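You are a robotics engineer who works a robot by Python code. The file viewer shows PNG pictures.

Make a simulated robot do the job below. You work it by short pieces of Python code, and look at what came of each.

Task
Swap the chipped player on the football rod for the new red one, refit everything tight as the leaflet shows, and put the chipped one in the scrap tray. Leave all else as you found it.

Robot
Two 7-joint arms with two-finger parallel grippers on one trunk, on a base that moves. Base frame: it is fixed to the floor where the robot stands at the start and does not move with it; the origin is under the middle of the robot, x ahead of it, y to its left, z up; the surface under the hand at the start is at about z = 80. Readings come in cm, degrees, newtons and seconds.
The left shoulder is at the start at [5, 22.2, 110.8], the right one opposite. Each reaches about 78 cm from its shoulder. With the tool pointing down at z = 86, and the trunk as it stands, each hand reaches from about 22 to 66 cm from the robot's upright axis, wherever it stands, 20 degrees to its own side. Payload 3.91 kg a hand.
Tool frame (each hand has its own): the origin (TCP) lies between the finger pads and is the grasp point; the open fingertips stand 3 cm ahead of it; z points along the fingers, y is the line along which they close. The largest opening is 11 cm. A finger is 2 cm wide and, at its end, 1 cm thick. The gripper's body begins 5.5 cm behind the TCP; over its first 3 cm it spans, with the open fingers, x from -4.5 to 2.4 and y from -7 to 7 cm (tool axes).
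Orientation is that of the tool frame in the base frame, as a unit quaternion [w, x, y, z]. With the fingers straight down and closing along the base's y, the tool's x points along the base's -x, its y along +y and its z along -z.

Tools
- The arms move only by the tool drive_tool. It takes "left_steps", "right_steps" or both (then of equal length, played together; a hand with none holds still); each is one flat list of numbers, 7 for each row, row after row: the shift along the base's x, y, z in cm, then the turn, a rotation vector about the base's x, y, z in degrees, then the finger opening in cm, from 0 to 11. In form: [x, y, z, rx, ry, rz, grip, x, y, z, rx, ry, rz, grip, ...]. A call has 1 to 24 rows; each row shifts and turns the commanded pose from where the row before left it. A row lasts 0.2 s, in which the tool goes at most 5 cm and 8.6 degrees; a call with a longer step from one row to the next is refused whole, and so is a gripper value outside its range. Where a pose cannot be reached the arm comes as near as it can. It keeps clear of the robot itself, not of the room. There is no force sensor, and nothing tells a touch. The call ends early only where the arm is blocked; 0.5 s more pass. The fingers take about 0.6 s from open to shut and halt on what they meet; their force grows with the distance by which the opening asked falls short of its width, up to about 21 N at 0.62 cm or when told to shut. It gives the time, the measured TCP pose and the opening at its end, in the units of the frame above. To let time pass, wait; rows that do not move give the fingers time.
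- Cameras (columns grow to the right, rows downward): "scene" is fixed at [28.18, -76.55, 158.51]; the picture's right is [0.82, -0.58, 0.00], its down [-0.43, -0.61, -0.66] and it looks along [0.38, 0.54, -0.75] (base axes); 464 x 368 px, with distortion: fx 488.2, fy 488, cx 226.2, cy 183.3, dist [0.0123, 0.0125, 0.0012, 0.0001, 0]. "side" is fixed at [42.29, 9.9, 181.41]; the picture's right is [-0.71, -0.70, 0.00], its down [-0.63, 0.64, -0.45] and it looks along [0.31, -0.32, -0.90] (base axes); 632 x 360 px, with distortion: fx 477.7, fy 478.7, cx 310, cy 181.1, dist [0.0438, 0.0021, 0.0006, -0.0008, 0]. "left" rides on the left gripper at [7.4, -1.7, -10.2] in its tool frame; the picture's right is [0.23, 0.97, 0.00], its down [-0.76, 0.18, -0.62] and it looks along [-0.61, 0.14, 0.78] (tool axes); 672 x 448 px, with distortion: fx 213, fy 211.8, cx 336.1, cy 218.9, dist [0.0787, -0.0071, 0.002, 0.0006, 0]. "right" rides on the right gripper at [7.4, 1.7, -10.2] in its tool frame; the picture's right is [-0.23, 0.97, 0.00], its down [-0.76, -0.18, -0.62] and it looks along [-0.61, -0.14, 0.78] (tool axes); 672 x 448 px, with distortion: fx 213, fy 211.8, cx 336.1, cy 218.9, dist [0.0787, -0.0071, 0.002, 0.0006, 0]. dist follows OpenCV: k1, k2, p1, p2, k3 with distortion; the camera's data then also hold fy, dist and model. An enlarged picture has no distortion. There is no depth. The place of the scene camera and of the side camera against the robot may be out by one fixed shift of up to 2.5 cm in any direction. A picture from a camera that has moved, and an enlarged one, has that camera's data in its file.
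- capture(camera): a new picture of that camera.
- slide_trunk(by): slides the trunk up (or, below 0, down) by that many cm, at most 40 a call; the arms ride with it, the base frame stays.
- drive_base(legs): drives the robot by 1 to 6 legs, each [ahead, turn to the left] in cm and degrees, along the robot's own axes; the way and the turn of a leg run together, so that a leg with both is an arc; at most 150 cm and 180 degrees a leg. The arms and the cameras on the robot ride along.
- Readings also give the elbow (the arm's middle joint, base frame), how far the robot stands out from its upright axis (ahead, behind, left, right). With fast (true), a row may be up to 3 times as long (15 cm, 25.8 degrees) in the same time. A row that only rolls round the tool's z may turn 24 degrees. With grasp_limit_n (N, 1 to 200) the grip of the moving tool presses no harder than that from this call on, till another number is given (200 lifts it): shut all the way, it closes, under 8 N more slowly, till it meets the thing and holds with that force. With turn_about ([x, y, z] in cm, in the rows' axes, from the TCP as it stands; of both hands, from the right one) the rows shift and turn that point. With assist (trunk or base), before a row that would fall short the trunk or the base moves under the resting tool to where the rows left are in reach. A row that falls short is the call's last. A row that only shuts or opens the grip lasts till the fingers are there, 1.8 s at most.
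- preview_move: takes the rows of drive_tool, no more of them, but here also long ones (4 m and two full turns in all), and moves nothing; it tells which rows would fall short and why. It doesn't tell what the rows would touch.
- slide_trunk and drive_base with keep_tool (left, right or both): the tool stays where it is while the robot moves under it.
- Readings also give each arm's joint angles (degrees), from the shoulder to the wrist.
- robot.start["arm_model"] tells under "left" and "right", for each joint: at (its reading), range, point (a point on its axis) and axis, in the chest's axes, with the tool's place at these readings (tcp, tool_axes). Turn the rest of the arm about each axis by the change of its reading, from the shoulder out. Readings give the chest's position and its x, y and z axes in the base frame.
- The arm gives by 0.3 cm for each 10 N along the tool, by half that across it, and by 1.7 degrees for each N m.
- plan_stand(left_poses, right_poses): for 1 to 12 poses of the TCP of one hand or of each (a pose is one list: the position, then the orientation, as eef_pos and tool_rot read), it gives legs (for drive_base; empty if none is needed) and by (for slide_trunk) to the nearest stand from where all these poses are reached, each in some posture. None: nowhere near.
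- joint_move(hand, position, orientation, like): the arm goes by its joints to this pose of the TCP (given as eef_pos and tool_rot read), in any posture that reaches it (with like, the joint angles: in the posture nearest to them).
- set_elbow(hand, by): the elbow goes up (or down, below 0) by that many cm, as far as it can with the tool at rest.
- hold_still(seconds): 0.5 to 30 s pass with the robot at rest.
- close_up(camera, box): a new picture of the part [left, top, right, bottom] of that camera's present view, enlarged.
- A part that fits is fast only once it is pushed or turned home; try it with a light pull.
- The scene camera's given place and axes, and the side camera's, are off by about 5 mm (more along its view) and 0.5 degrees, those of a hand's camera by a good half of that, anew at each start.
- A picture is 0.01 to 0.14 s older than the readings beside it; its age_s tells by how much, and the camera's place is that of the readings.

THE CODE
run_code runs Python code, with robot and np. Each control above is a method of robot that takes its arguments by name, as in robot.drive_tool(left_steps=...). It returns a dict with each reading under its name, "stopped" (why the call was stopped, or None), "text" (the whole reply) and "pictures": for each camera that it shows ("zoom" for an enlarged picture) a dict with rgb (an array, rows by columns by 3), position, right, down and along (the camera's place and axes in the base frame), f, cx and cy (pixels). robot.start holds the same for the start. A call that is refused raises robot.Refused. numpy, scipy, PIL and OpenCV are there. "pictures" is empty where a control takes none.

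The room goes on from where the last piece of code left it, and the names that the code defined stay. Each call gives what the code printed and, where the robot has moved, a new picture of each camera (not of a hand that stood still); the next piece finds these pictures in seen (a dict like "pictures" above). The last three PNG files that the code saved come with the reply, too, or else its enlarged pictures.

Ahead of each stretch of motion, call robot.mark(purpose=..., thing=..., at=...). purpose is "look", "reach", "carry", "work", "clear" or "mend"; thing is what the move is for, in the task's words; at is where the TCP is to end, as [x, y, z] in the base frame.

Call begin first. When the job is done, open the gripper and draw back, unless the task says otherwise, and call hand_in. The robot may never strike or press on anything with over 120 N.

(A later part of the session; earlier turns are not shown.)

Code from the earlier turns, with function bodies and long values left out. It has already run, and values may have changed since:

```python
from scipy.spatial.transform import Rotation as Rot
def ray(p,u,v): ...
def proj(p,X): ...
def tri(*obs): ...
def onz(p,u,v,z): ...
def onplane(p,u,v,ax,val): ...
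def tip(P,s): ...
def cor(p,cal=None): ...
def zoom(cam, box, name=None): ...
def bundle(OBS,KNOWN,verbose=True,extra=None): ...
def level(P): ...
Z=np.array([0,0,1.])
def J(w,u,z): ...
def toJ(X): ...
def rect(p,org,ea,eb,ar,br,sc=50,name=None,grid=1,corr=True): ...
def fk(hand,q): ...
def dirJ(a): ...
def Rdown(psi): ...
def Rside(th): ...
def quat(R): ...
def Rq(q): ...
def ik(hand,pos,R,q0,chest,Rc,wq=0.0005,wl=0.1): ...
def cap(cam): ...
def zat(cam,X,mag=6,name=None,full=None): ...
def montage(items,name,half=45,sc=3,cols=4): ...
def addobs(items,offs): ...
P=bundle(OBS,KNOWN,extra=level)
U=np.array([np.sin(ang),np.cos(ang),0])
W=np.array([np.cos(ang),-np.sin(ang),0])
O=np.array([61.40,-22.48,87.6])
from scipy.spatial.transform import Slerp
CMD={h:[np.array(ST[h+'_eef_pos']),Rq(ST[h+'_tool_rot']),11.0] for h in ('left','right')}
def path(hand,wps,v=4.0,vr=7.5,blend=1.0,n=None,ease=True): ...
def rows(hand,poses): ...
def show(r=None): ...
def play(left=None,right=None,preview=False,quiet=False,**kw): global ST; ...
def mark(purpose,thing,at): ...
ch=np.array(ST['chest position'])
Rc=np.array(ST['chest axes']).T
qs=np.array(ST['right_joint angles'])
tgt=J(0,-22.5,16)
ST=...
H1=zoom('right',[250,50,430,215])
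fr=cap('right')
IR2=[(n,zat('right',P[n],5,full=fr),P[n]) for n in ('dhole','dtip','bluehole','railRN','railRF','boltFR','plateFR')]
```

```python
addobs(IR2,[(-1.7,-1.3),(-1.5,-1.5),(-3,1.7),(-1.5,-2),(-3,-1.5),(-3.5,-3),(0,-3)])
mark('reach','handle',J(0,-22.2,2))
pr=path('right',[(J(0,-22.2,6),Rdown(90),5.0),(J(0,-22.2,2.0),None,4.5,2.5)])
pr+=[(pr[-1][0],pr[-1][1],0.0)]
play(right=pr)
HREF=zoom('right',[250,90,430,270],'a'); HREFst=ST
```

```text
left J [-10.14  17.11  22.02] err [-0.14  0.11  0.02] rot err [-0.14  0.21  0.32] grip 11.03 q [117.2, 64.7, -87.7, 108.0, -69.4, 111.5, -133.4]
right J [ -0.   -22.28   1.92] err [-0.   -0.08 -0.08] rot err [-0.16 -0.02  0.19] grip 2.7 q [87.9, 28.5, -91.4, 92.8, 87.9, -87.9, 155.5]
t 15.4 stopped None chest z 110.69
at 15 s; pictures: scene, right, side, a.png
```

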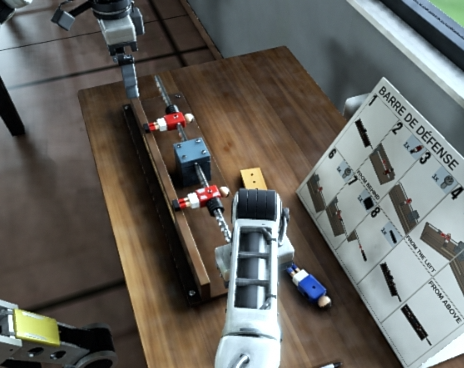

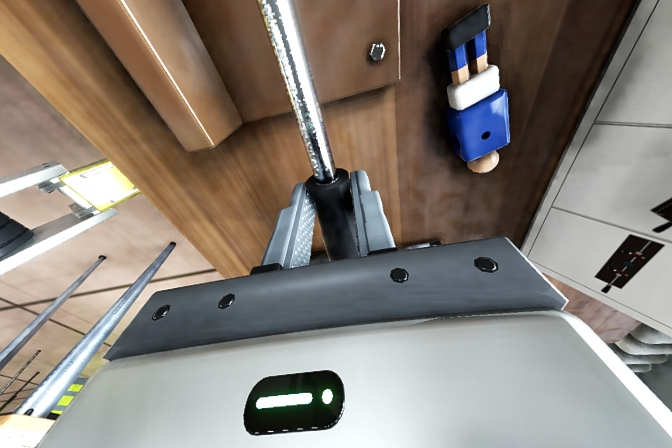

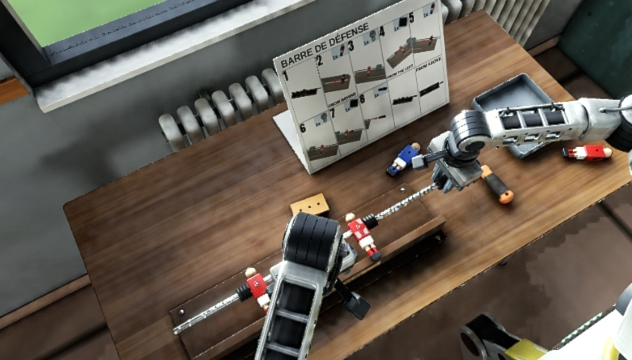

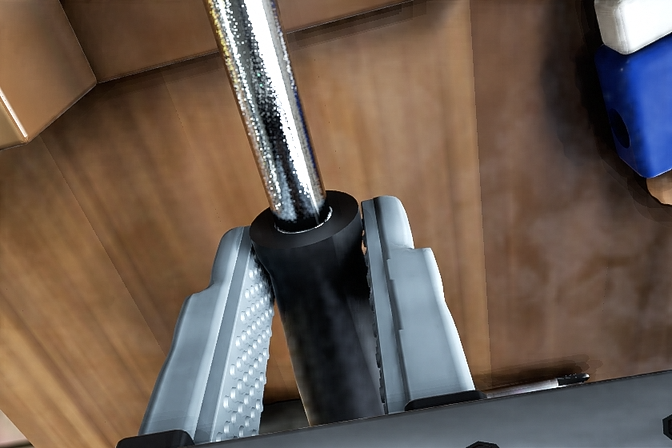

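```python
HREF6=zoom('right',[274,145,386,220])
mark('work','handle',J(0,-31,2))
play(right=path('right',[(J(0,-24.7,2.0),None,0,0.5)]))
z=zoom('right',[250,90,430,270],'a')
```

```text
left J [-10.14  17.11  22.02] err [-0.14  0.11  0.02] rot err [-0.14  0.21  0.32] grip 11.03 q [117.2, 64.7, -87.7, 108.0, -69.4, 111.5, -133.4]
right J [  0.01 -24.78   1.93] err [ 0.01 -0.08 -0.07] rot err [ 0.23  0.11 -0.13] grip 2.7 q [87.6, 32.8, -90.9, 94.8, 87.9, -87.8, 153.5]
t 17.3 stopped None chest z 110.69
at 17 s; pictures: scene, right, side, a.png
```

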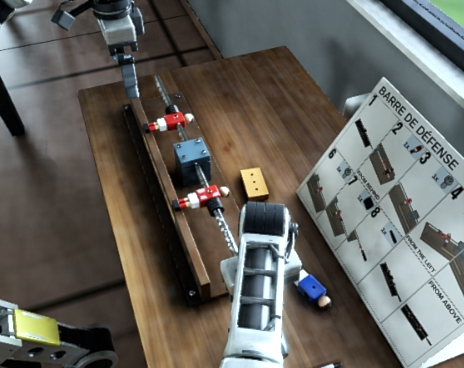

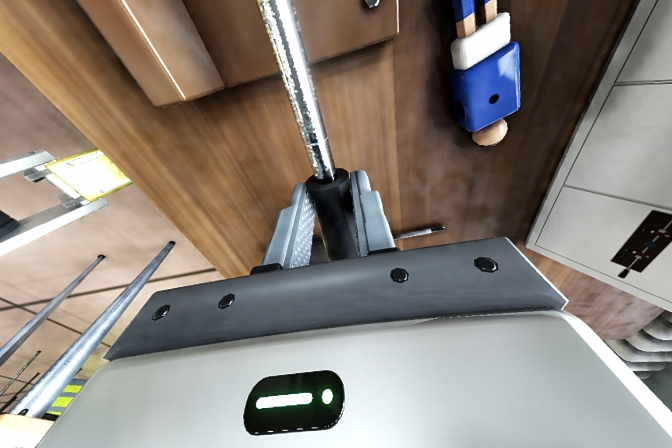

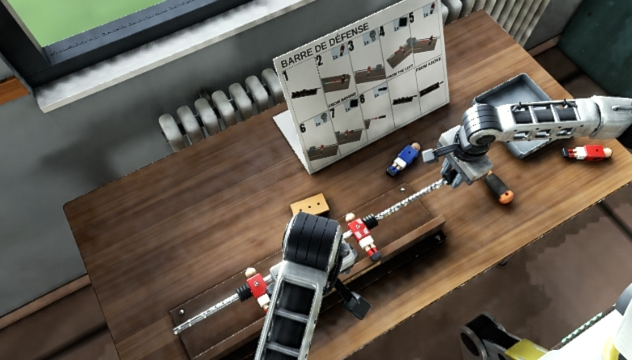

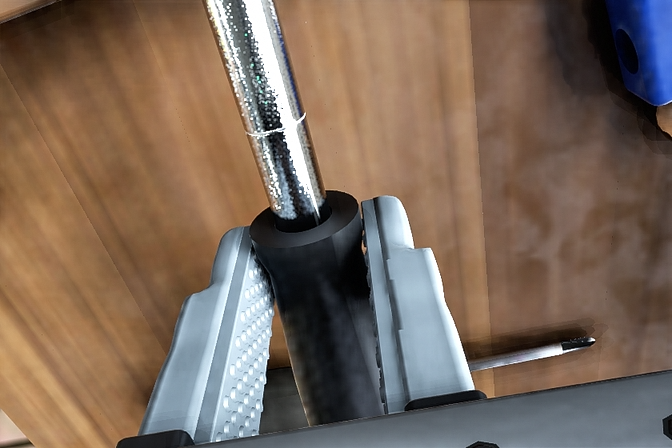

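```python
play(right=path('right',[(J(0,-30.7,2.0),None,0,1.5)]))
HOFF=zoom('right',[250,90,430,270],'a'); HOFF6=zoom('right',[274,135,386,210],'b'); HOFFst=ST
```

```text
left J [-10.15  17.11  22.02] err [-0.15  0.11  0.02] rot err [-0.14  0.21  0.32] grip 11.03 q [116.8, 65.0, -87.9, 108.5, -69.7, 111.1, -133.4]
right J [ -0.02 -30.69   1.88] err [-0.02  0.01 -0.12] rot err [ 0.    0.   -0.23] grip 2.7 q [87.2, 42.2, -90.9, 97.9, 87.5, -87.4, 147.2]
t 19.3 stopped None chest z 110.99
at 19 s; pictures: scene, right, side, a.png, b.png
```

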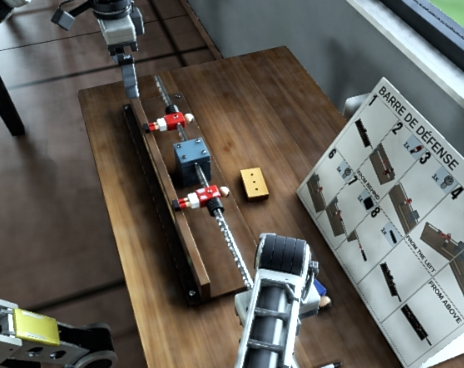

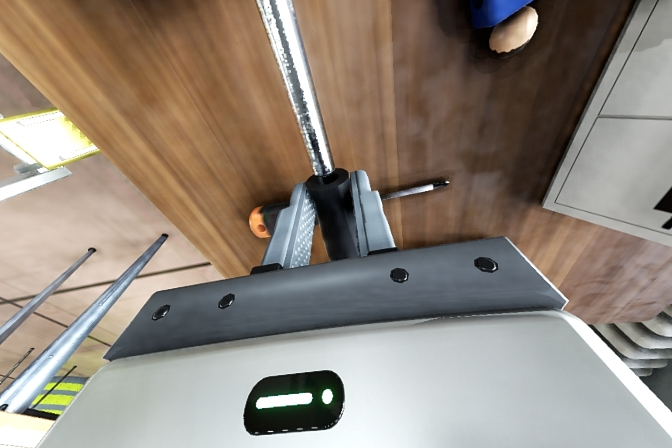

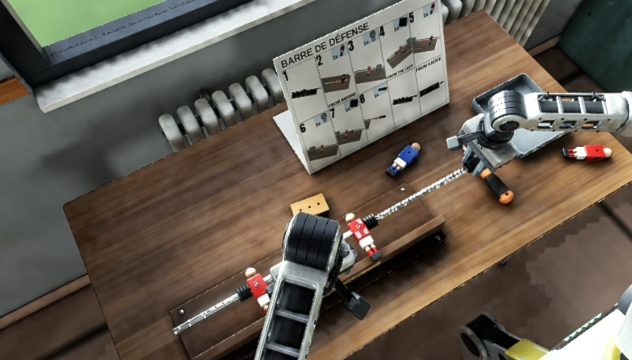

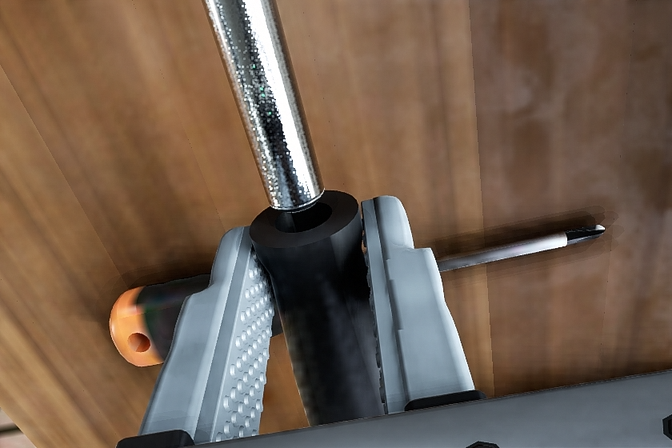

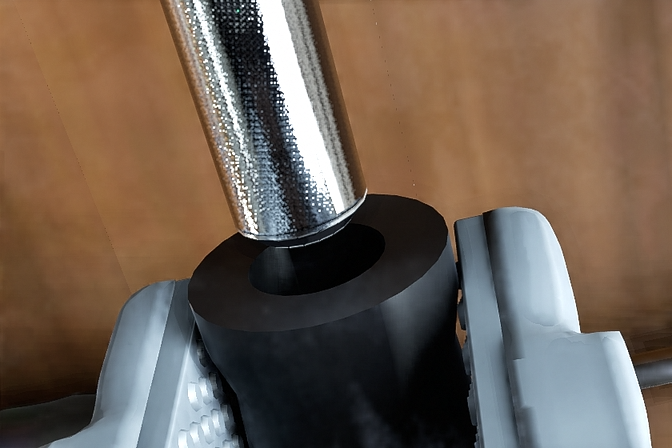

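```python
def Rv(axis,deg): return Rot.from_rotvec(np.array(axis,float)/np.linalg.norm(axis)*np.radians(deg)).as_matrix()
RH=Rv(-U,2.4)@Rdown(180)
pr=path('right',[(J(0,-31.9,2.0),None,0,2),(J(-8,-30,2.2),Rdown(120),0),(J(-14,-24.5,0.5),Rv(-U,2.4)@Rdown(172),0),(J(-14,-24,-3.2),RH,0,3),(J(-14,-24,-4.15),RH,0,0.7)])
print([round(float(min(np.linalg.norm((toJ(p+R@np.array([x,0,2.0]))-np.array([0,min(max(toJ(p+R@np.array([x,0,2.0]))[1],-29.2),0),0]))) for x in np.linspace(1.3,-9.7,12))),1) for p,R,g in pr])
play(right=pr,preview=True)
mark('carry','handle',J(-14,-24,-4.15))
play(right=pr)
z=zoom('right',[250,90,430,270],'a')
```

```text
[0.9, 2.0, 3.8, 5.5, 6.9, 7.2, 6.7, 5.9, 4.6, 3.6, 3.5, 4.0, 4.7, 6.1, 6.9, 7.1]
16 rows: every row is in reach
left J [-10.17  17.1   22.04] err [-0.17  0.1   0.04] rot err [-0.14  0.21  0.32] grip 11.03 q [117.4, 64.5, -87.5, 107.7, -69.2, 111.9, -133.4]
right J [-14.13 -23.91  -4.04] err [-0.13  0.09  0.11] rot err [-0.25 -0.06  0.07] grip 2.7 q [82.9, 38.8, -99.9, 126.4, 74.5, -82.0, 90.5]
t 22.8 stopped None chest z 110.32
at 23 s; pictures: scene, right, side, a.png
```

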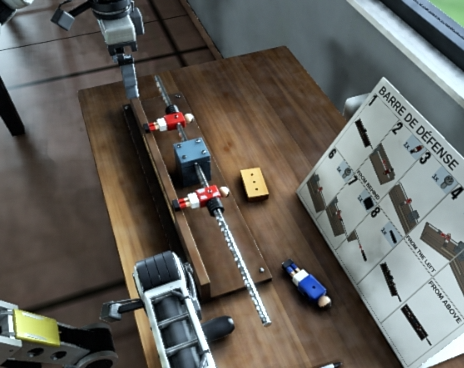

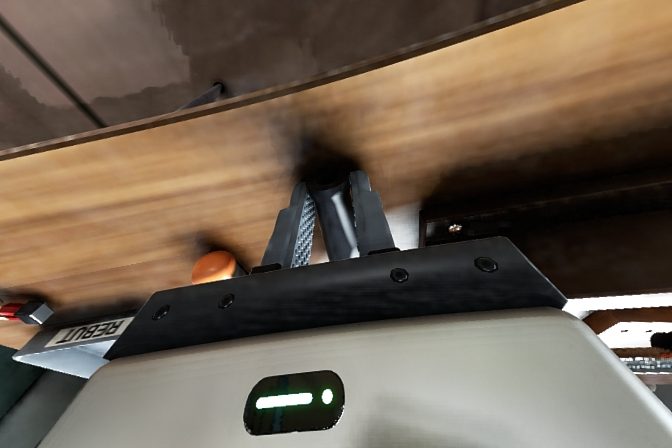

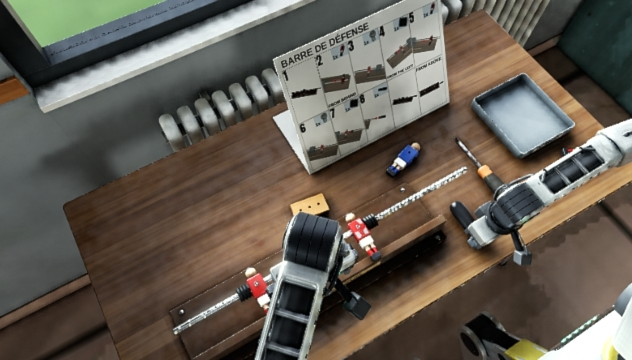

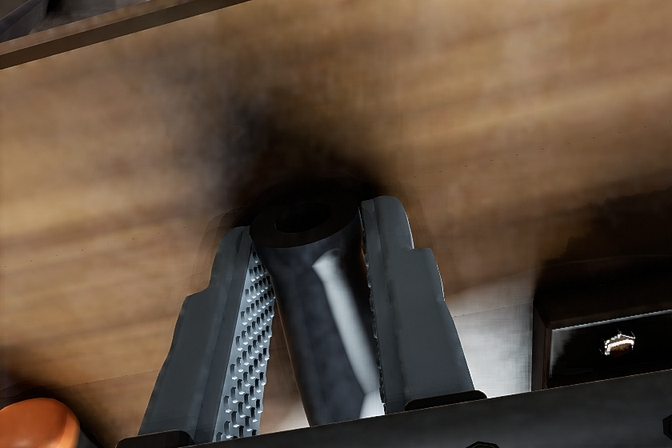

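```python
TS=zat('side',J(0,-28,0)); TC=zat('scene',J(0,-28,0))
rect(TS,O,W,U,(-2.5,2.5),(-25,-31),90,'b',grid=.5); rect(TC,O,W,U,(-2.5,2.5),(-25,-31),90,'c',grid=.5)
mark('clear','handle',J(-14,-24,-4.3))
p,R,g=CMD['right']
play(right=[(p-0.15*Z,R,0),(p-0.15*Z,R,2.9),(p-0.15*Z,R,3.4),(p-0.15*Z,R,4.4)])
HPARK=zoom('right',[250,90,430,270],'a'); HPARKcmd=[x for x in CMD['right']]
```

```text
left J [-10.15  17.11  22.03] err [-0.15  0.11  0.03] rot err [-0.14  0.21  0.32] grip 11.03 q [117.4, 64.5, -87.5, 107.7, -69.2, 111.9, -133.4]
right J [-13.85 -23.94  -4.23] err [0.15 0.06 0.07] rot err [0.04 0.32 0.08] grip 4.37 q [82.5, 38.9, -100.0, 126.1, 74.4, -81.7, 90.2]
t 24.1 stopped None chest z 110.31
at 24 s; pictures: scene, right, side, b.png, c.png, a.png
```

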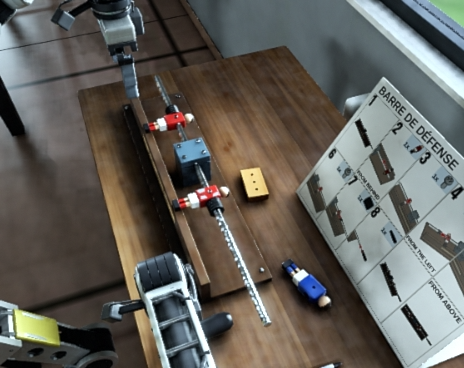

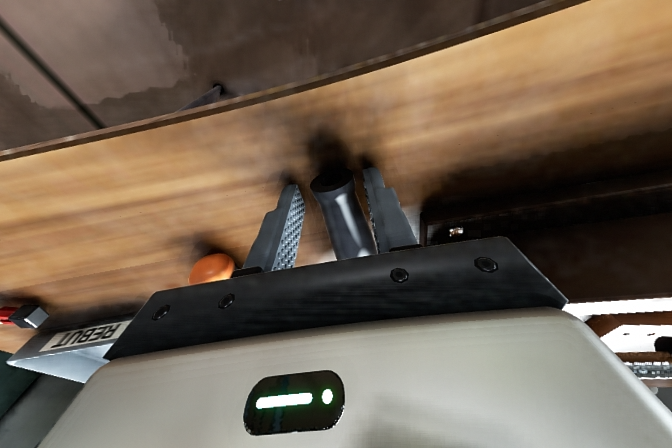

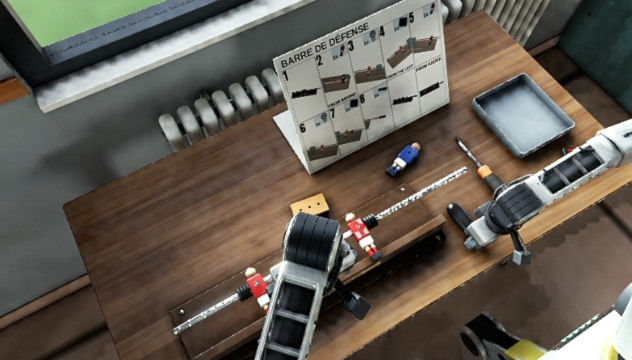

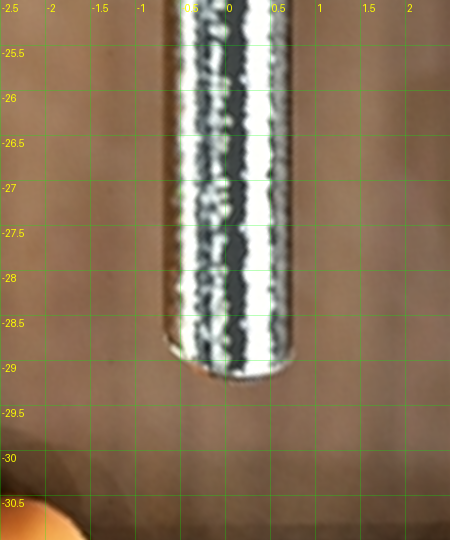

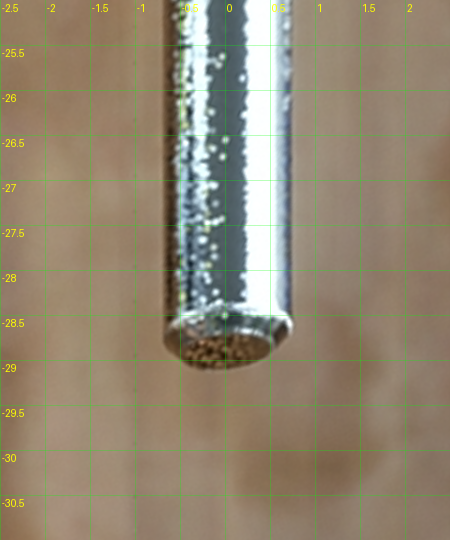

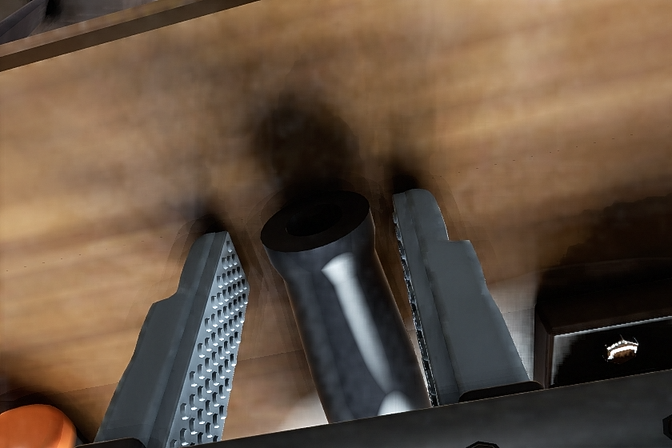

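```python
mark('reach','bumper',J(0,-3.15,2))
pr=path('right',[(J(-14,-24,1.5),Rdown(180),4.6,3),(J(-12,-20,7),Rdown(160),4.6),(J(0,-3.3,7.5),Rdown(90),4.6),(J(0,-3.15,5.0),Rdown(90),4.6,2.5)])
play(right=pr,preview=True)
play(right=pr)
B0=zoom('right',[250,60,430,240],'a'); rect(B0,O,W,U,(-5,5),(3,-7),70,'b',grid=1);
```

```text
16 rows: every row is in reach
left J [-10.15  17.1   22.02] err [-0.15  0.1   0.02] rot err [-0.14  0.21  0.32] grip 11.03 q [117.2, 64.6, -87.6, 107.9, -69.4, 111.7, -133.4]
right J [-0.05 -3.    5.18] err [-0.05  0.15  0.18] rot err [ 0.07  0.09 -0.07] grip 4.58 q [92.7, -7.1, -92.0, 61.4, 93.5, -89.2, 159.7]
t 27.7 stopped None chest z 110.65
at 28 s; pictures: scene, right, side, a.png, b.png
```

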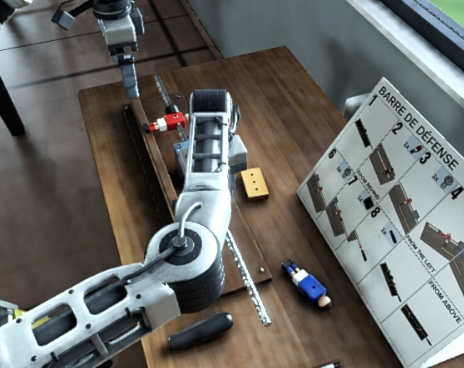

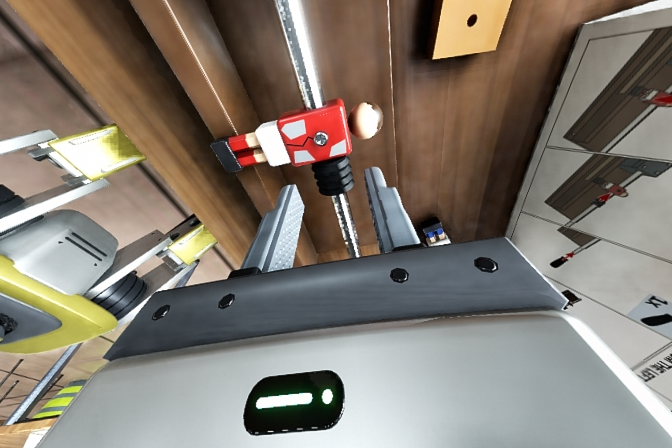

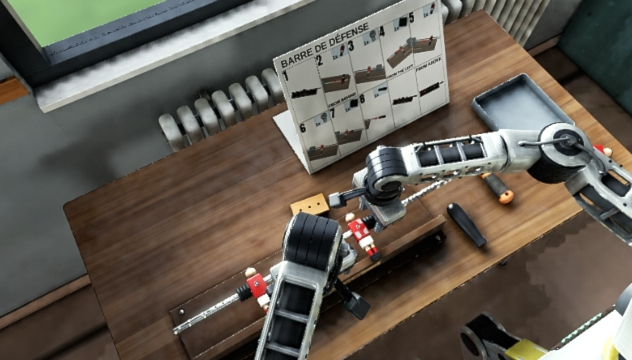

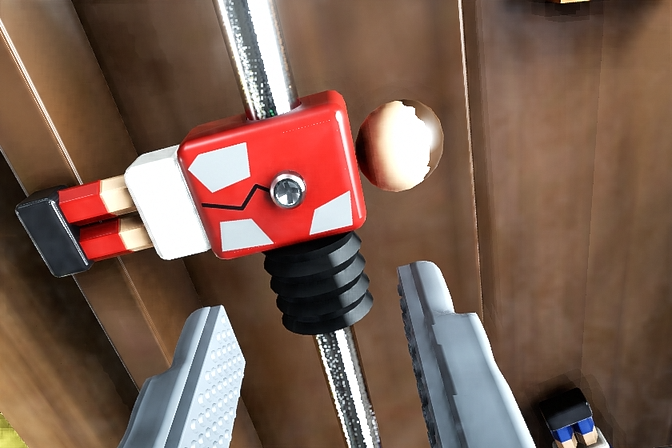

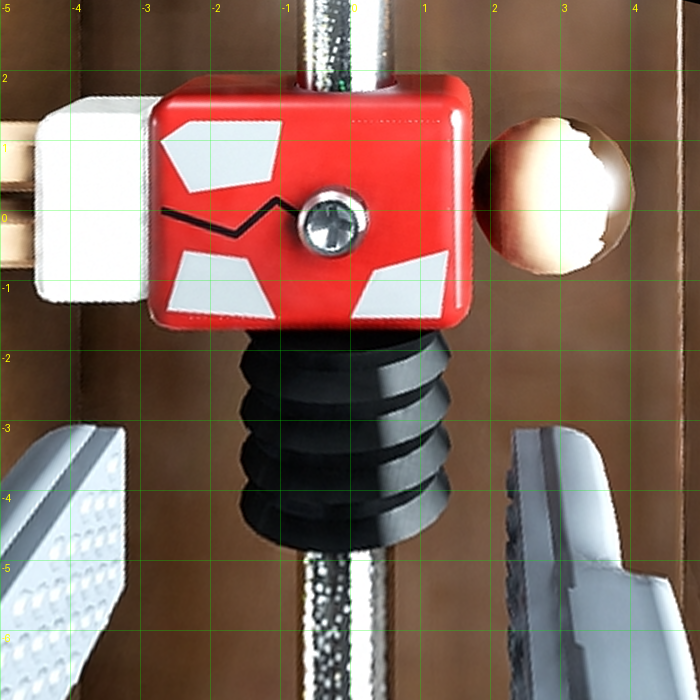

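```python
SCR=zoom('right',[265,100,377,175])
rect(SCR,J(0,0,1.56),U,W,(1.3,-1.1),(1.2,-1.2),300,'a',grid=.5)
pr=path('right',[(J(0,-3.15,2.0),Rdown(90),4.2,2)]); pr+=[(pr[-1][0],pr[-1][1],0.0)]
play(right=pr)
BREF=zoom('right',[250,90,430,270],'b')
```

```text
left J [-10.12  17.11  22.01] err [-0.12  0.11  0.01] rot err [-0.14  0.21  0.32] grip 11.03 q [117.6, 64.8, -88.4, 108.1, -69.4, 111.2, -133.5]
right J [-0.03 -3.06  1.86] err [-0.03  0.09 -0.14] rot err [0.05 0.25 0.03] grip 2.88 q [89.0, -7.5, -93.4, 60.6, 90.9, -86.7, 159.3]
t 29.9 stopped None chest z 110.79
at 30 s; pictures: scene, right, side, a.png, b.png
```

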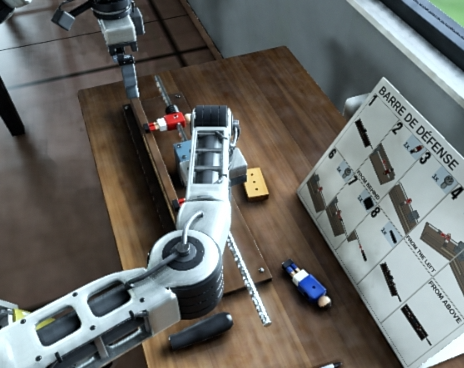

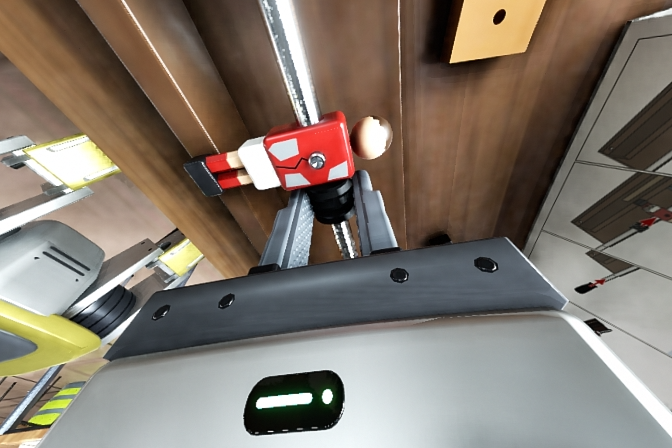

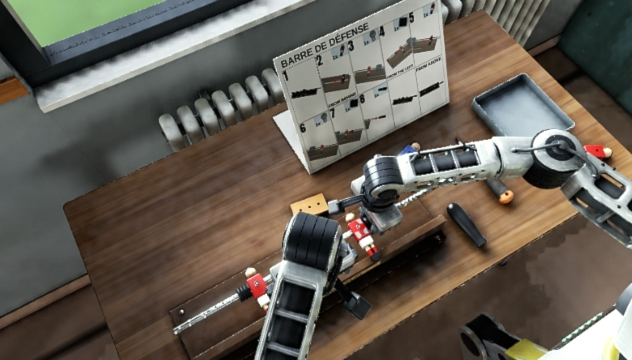

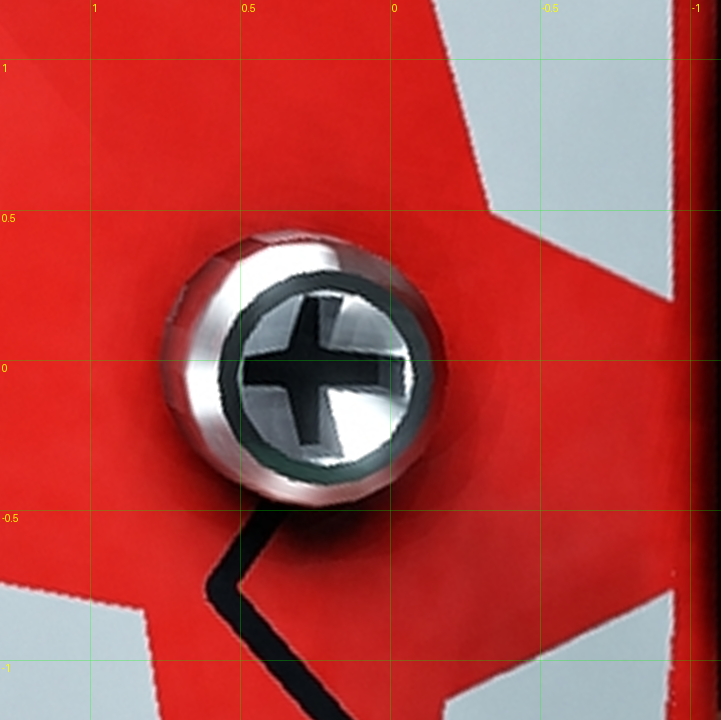

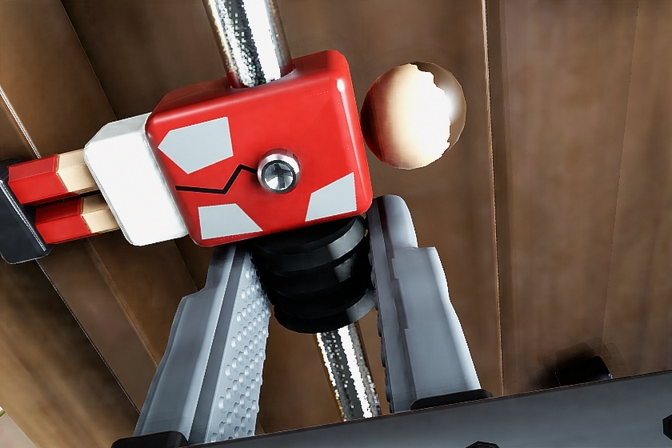

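```python
BREF2=zoom('right',[265,120,377,195]); BREFst=ST
mark('work','bumper',J(0,-31,2))
pr=path('right',[(J(0,-4.2,2.0),None,0,0.6),(J(0,-27,2.0),None,0,2.2),(J(0,-30.9,2.0),None,0,1.5)])
play(right=pr,preview=True)
play(right=pr)
BOFF=zoom('right',[250,90,430,270],'a'); BOFF6=zoom('right',[274,135,386,210],'b'); BOFFst=ST
```

```text
16 rows: every row is in reach
left J [-10.15  17.11  21.99] err [-0.15  0.11 -0.01] rot err [-0.14  0.21  0.32] grip 11.03 q [116.3, 65.3, -88.0, 108.9, -70.1, 110.6, -133.4]
right J [  0.26 -30.99   2.26] err [ 0.26 -0.09  0.26] rot err [-0.02  0.16  0.03] grip 2.89 q [90.4, 42.2, -95.4, 97.4, 89.7, -84.9, 146.5]
t 33.6 stopped None chest z 111.41
at 34 s; pictures: scene, right, side, a.png, b.png
```

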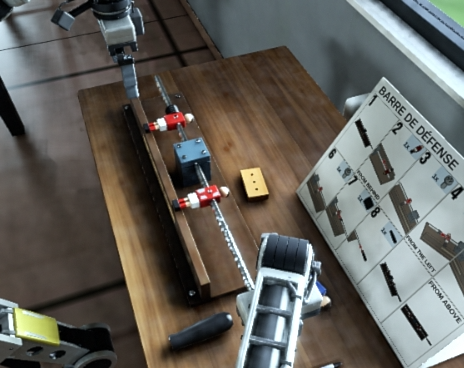

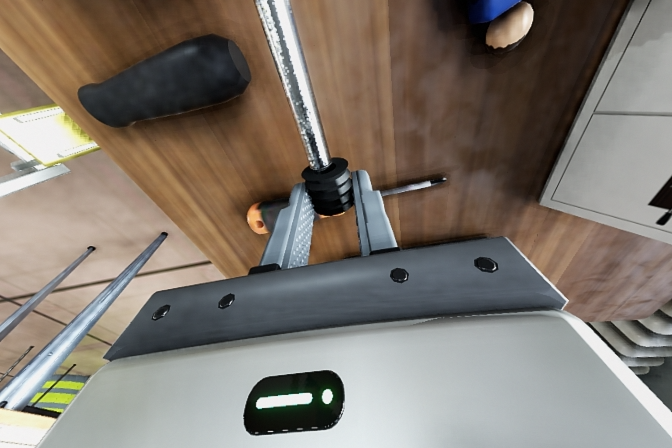

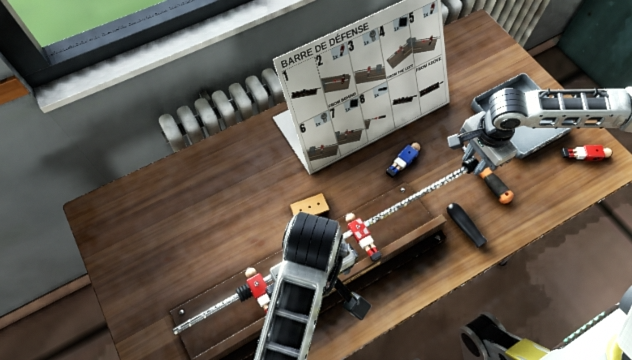

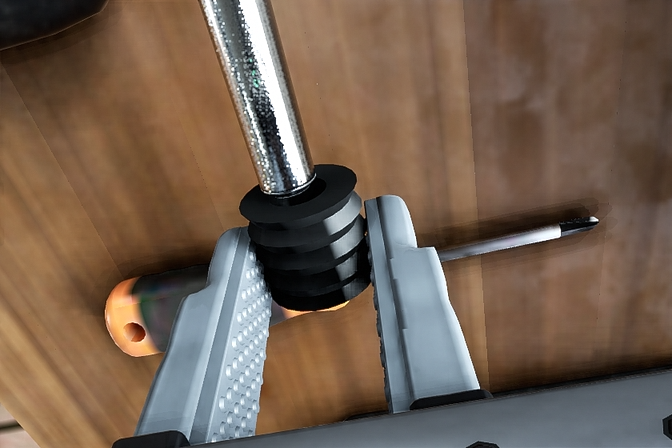

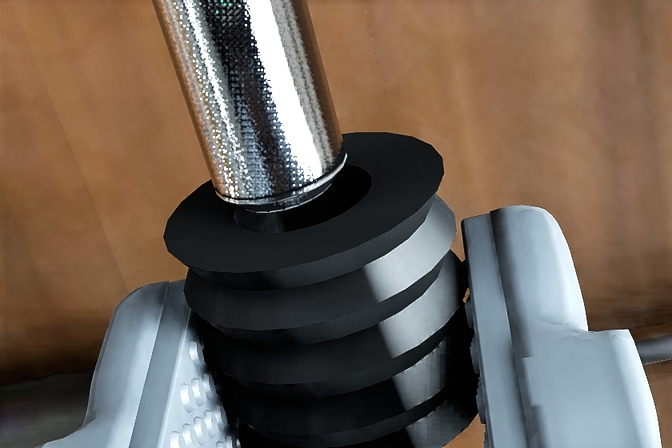

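```python
mark('carry','bumper',J(-14.5,-32.5,-4.2))
pr=path('right',[(J(0,-32.0,2.0),None,0,2),(J(-9,-32.5,2.0),Rdown(135),0),(J(-14.5,-32.5,-1.0),Rdown(175),0),(J(-14.5,-32.5,-3.3),Rdown(180),0,3),(J(-14.5,-32.5,-4.2),Rdown(180),0,0.7)])
play(right=pr)
z=zoom('right',[250,90,430,270],'a')
```

```text
left J [-10.18  17.11  22.03] err [-0.18  0.11  0.03] rot err [-0.24  0.08  0.32] grip 11.03 q [117.8, 64.6, -88.3, 107.9, -69.3, 111.4, -133.5]
right J [-14.26 -32.36  -3.79] err [0.24 0.14 0.41] rot err [-0.11 -0.02  0.08] grip 2.89 q [84.8, 57.5, -102.4, 130.8, 76.7, -79.3, 76.1]
t 37.0 stopped None chest z 110.65
at 37 s; pictures: scene, right, side, a.png
```

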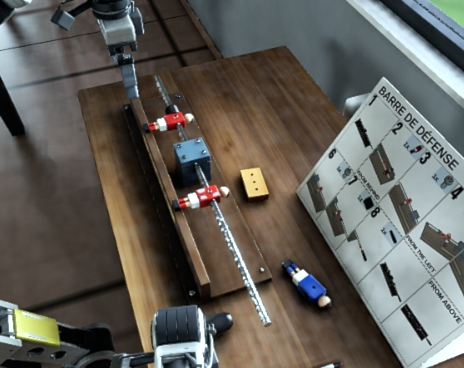

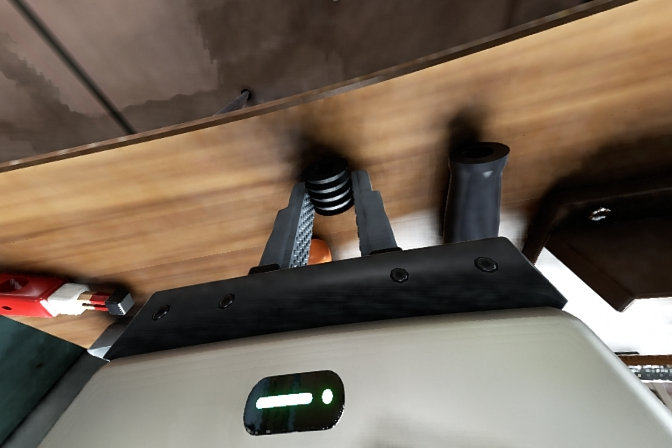

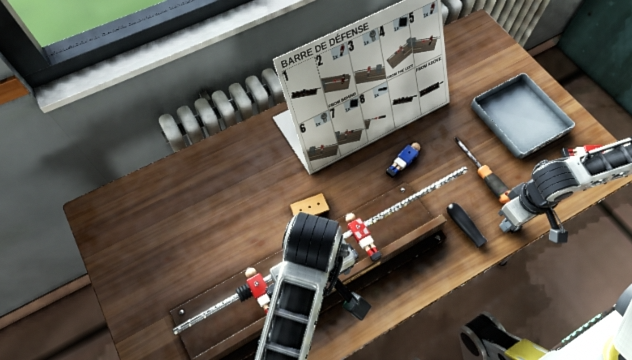

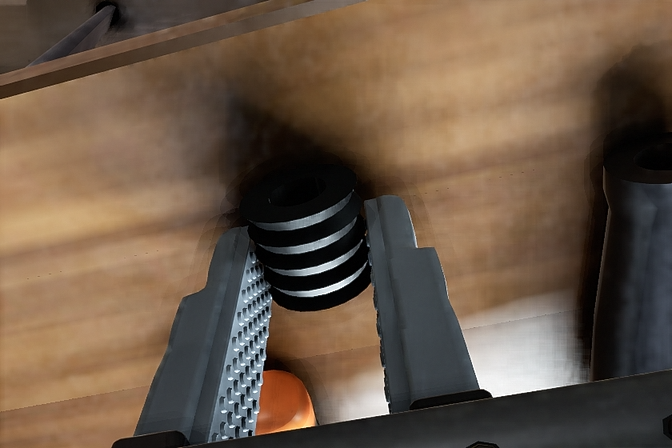

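```python
def sync(hand,rot=False):
    CMD[hand][0]=np.array(ST[hand+'_eef_pos'])
    if rot: CMD[hand][1]=Rq(ST[hand+'_tool_rot'])
sync('right')
p,R,g=CMD['right']; d=-0.47*Z
play(right=[(p+0.6*d,R,0),(p+d,R,0),(p+d,R,0),(p+d,R,3.05),(p+d,R,3.5),(p+d,R,4.6)])
BPARK=zoom('right',[250,90,430,270],'a'); BPARKst=ST
```

```text
left J [-10.16  17.11  22.04] err [-0.16  0.11  0.04] rot err [-0.14  0.21  0.32] grip 11.03 q [117.8, 64.6, -88.3, 107.9, -69.2, 111.5, -133.5]
right J [-14.53 -32.39  -4.57] err [-0.26 -0.03 -0.31] rot err [ 0.13 -0.1   0.21] grip 4.58 q [83.7, 57.2, -102.9, 130.4, 75.4, -78.3, 76.1]
t 39.3 stopped None chest z 110.64
at 39 s; pictures: scene, right, side, a.png
```

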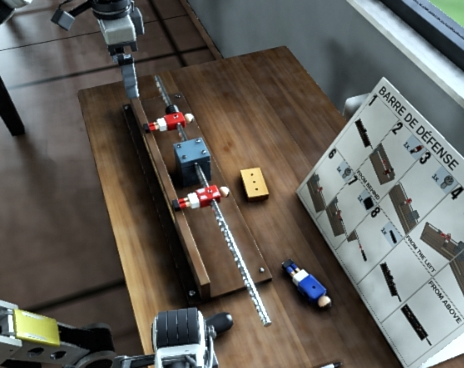

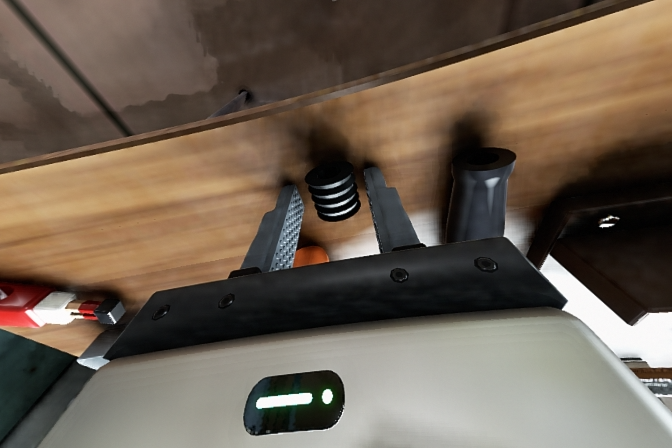

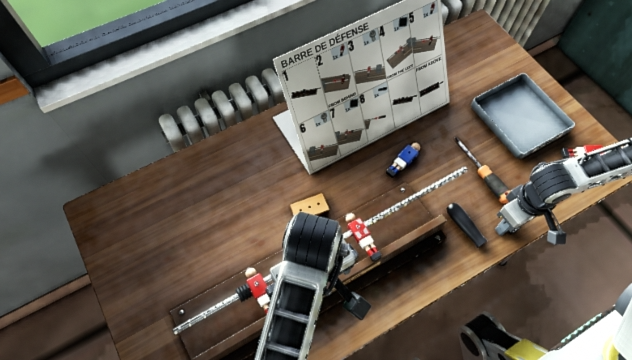

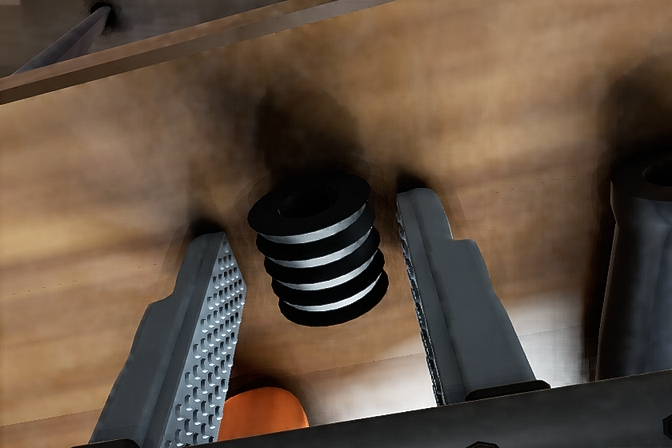

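```python
CMD['right'][0]=J(-14.5,-32.5,-4.67)
RD=Rv(U,3.8)@Rdown(178.35)
DG=J(-3.2,-35.8,-6.08)-1.95*RD[:,2]
mark('reach','screwdriver',DG)
pr=path('right',[(J(-14.5,-32.5,0.3),None,4.6,2.5),(J(-8,-35.5,2.2),RD,5.0),(DG+4.8*Z,RD,5.0,3)])
play(right=pr)
D3=zoom('right',[240,70,440,270])
rect(D3,J(0,0,-6.0),U,W,(-31,-41),(6,-12),50,'a');
```

```text
left J [-10.15  17.1   22.03] err [-0.15  0.1   0.03] rot err [-0.14  0.21  0.32] grip 11.03 q [117.6, 64.8, -88.4, 108.1, -69.4, 111.2, -133.5]
right J [ -2.99 -35.72   0.58] err [ 0.08  0.08 -0.09] rot err [0.34 0.16 0.1 ] grip 4.95 q [89.4, 51.5, -96.0, 103.0, 91.5, -85.9, 54.1]
t 41.0 stopped None chest z 110.71
at 41 s; pictures: scene, right, side, a.png
```

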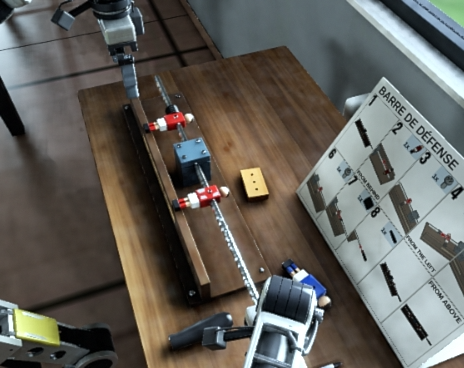

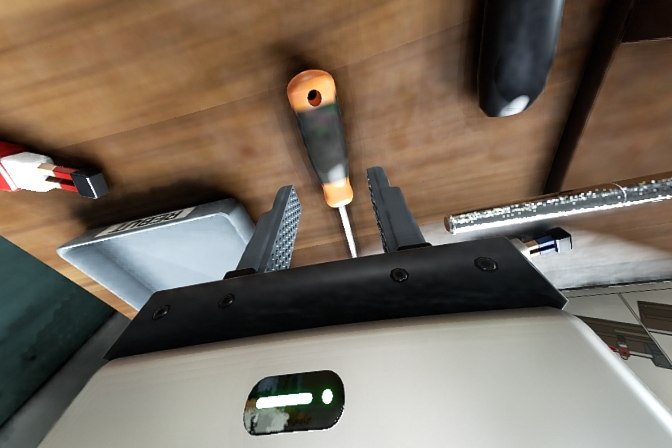

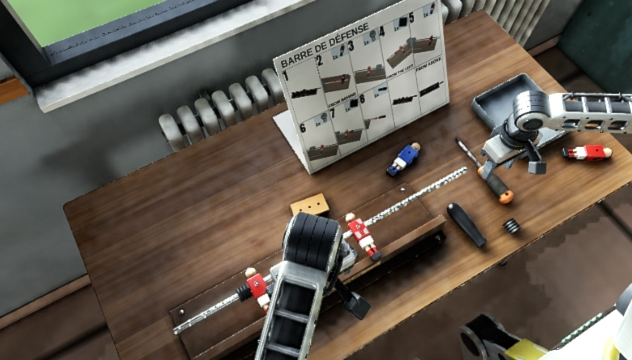

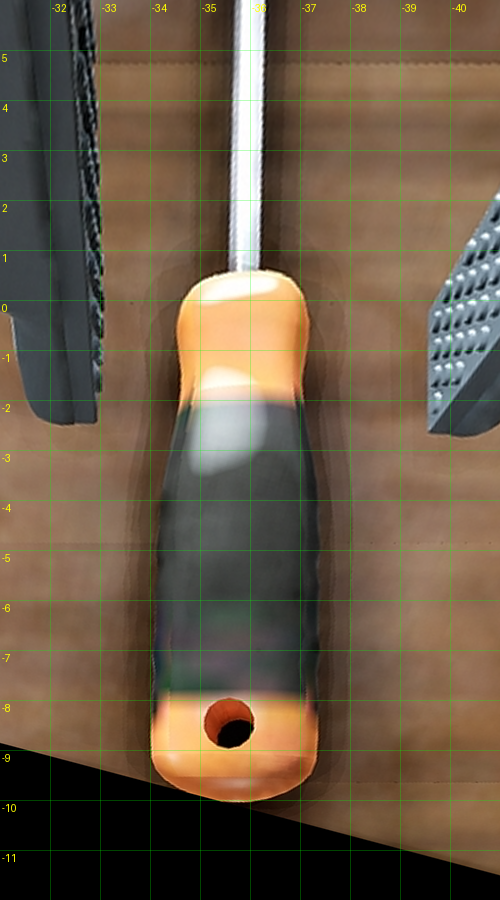

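```python
DG=J(-1.45,-35.87,-6.2)-2.0*RD[:,2]
mark('reach','screwdriver',DG)
pr=path('right',[(DG+2.5*Z,RD,4.6,2.5),(DG,RD,4.2,1.5)]); pr+=[pr[-1],(pr[-1][0],pr[-1][1],0.0)]
play(right=pr); DGst=ST
D4=zoom('right',[240,50,440,270],'a')
```

```text
left J [-10.16  17.11  22.02] err [-0.16  0.11  0.02] rot err [-0.14  0.21  0.32] grip 11.03 q [118.0, 64.4, -88.1, 107.6, -69.0, 111.8, -133.5]
right J [ -1.26 -35.86  -4.32] err [ 0.06  0.01 -0.12] rot err [ 0.04 -0.1   0.33] grip 2.66 q [86.7, 48.5, -100.6, 97.0, 89.1, -79.6, 51.3]
t 43.0 stopped None chest z 110.37
at 43 s; pictures: scene, right, side, a.png
```

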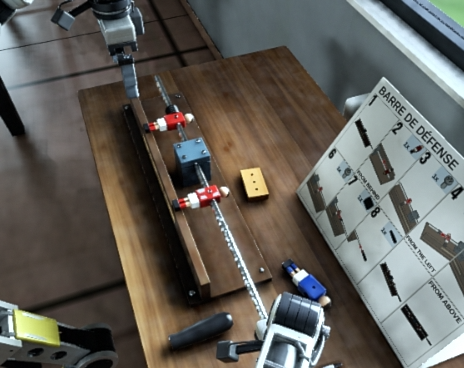

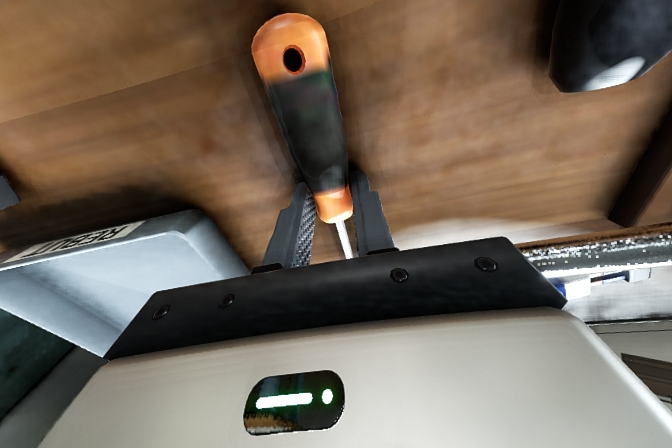

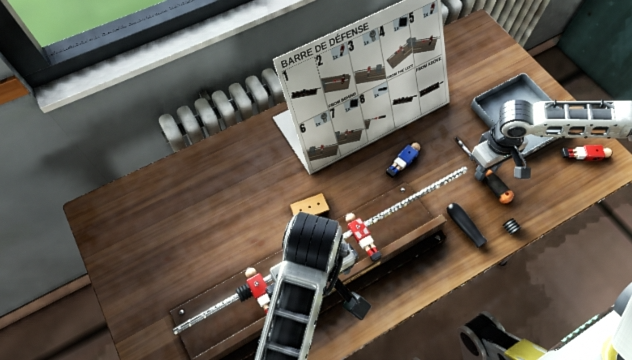

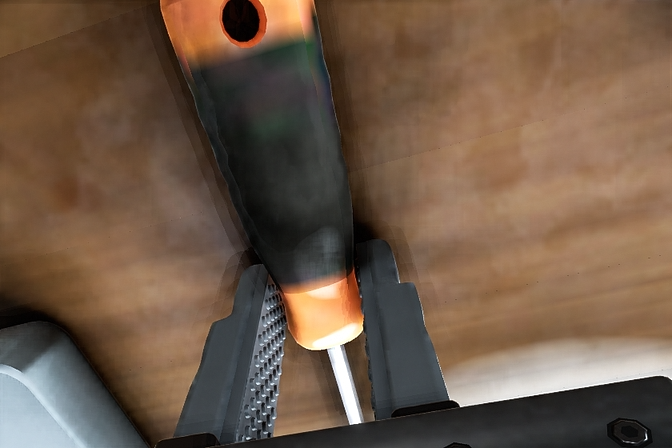

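```python
TH=60
RO=Rside(TH); HO=J(-6,-11,16)-1.9*RO[:,2]
pr=path('right',[(DG+7*Z,RD,0,2.5),(J(-6,-24,14),Slerp([0,1],Rot.from_matrix([RD,RO]))(0.5).as_matrix(),0),(HO,RO,0)])
print([toJ(p+R@np.array([-11.9,0,1.9])).round(0).tolist() for p,R,g in pr])
pl=path('left',[(J(-6,-11,25)+9*dirJ(TH),Rdown(TH),6)],n=len(pr)+0)
print(max(np.linalg.norm(r[3:6]) for r in rows('left',pl)))
play(right=pr,left=pl,preview=True)
```

```text
[[10.0, -36.0, -6.0], [10.0, -36.0, -3.0], [10.0, -36.0, -1.0], [10.0, -36.0, 1.0], [9.0, -35.0, 1.0], [8.0, -35.0, 2.0], [7.0, -34.0, 2.0], [6.0, -33.0, 3.0], [5.0, -32.0, 3.0], [4.0, -31.0, 4.0], [3.0, -30.0, 4.0], [2.0, -28.0, 5.0], [0.0, -27.0, 5.0], [-0.0, -25.0, 4.0], [-1.0, -24.0, 4.0], [-2.0, -22.0, 4.0], [-3.0, -20.0, 4.0], [-4.0, -18.0, 4.0], [-4.0, -16.0, 4.0], [-5.0, -14.0, 4.0], [-6.0, -12.0, 4.0], [-6.0, -11.0, 4.0]]
5.795454545454562
22 rows: left hand would fall short: row 10, 11, 12, 13, 14, 15, 16, 17, 18, 19, 20, 21, 22 (row 10: joint 6, 7 at its end (1 is at the shoulder); short by 0.5 cm and 3.0 degrees; another posture of the arm reaches the last pose; with assist the robot looks for a place from which the rows are in reach)
at 43 s; pictures: scene, side
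```

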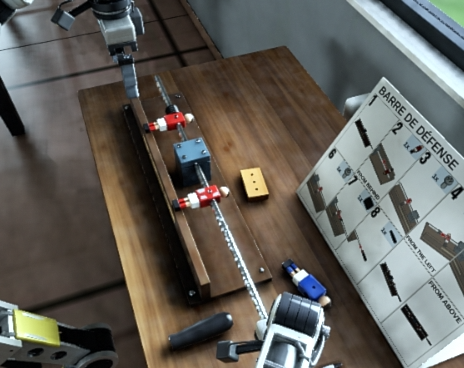

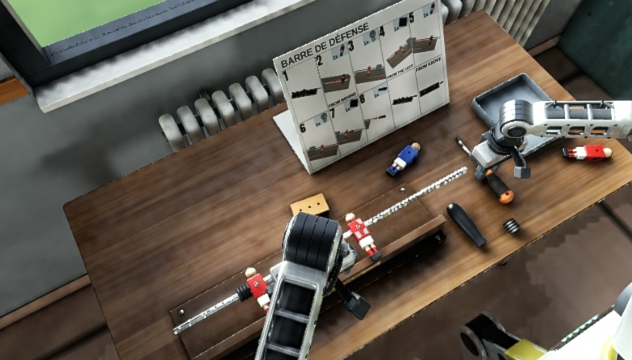

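```python
TH=55
RO=Rside(TH); HX=J(-5,-10,15.5); HO=HX-1.9*RO[:,2]
pr=path('right',[(DG+7*Z,RD,0,2.5),(J(-6,-24,14),Slerp([0,1],Rot.from_matrix([RD,RO]))(0.5).as_matrix(),0),(HO,RO,0)])
pl=path('left',[(J(-7,4,27.5),Rdown(205),8),(HX+13.2*Z,Rdown(TH+180),5.5)],n=len(pr))
play(right=pr,left=pl,preview=True)
ch=np.array(ST['chest position']);Rc=np.array(ST['chest axes']).T
for dz in (0,6):
  for n,p,R in (('above',HX+13.2*Z,Rdown(235)),('grasp',HX+5.2*Z,Rdown(235)),('screw',J(0,0,18.5),Rdown(180))):
    q,e=ik('left',p,R,np.array(ST['left_joint angles']),ch+dz*Z,Rc); print(dz,n,q.round(0),round(e,2),toJ(ch+dz*Z+Rc@fk('left',q)[2][3]).round(0))
```

```text
23 rows: every row is in reach
0 above [ 134.   12. -105.   76.  -48.   97.  -66.] 0.0 [-21.  14.  43.]
0 grasp [ 125.   16. -103.   88.  -57.   89.  -59.] 0.0 [-18.  16.  39.]
0 screw [ 119.   29. -104.   86.  -65.   93. -127.] 0.0 [-19.  22.  35.]
6 above [ 127.   15. -104.   85.  -54.   91.  -60.] 0.0 [-19.  15.  46.]
6 grasp [ 117.   18. -103.   93.  -65.   85.  -55.] 0.0 [-16.  17.  41.]
6 screw [ 111.   31. -102.   91.  -72.   88. -124.] 0.0 [-18.  23.  38.]
at 43 s; pictures: scene, side
```

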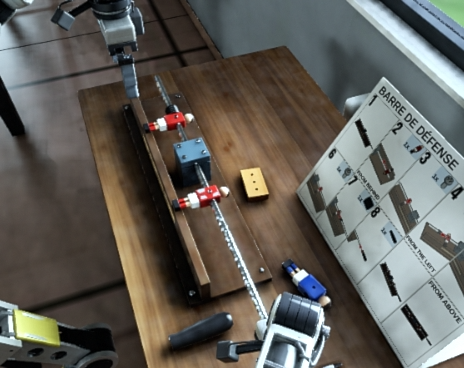

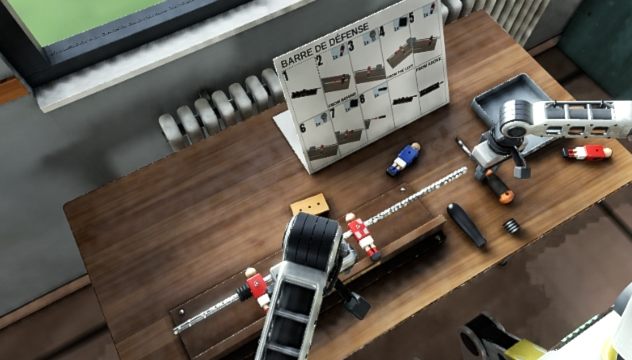

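```python
mark('carry','screwdriver',HO)
pr+=[pr[-1]]; 
play(right=pr,left=pl)
fl=cap('left');fr=cap('right')
```

```text
left J [ -5.11 -10.    28.75] err [-0.11 -0.    0.05] rot err [0.   0.   0.02] grip 5.5 q [130.2, 13.5, -99.0, 77.1, -52.3, 99.8, -62.7]
right J [ -6.03 -11.56  15.41] err [ 0.06  0.   -0.09] rot err [-0.52  0.03 -0.09] grip 2.66 q [104.4, 40.3, -122.9, 133.6, 144.3, 44.2, 125.8]
t 48.2 stopped None chest z 110.45
at 48 s; pictures: scene, right, left, side
```

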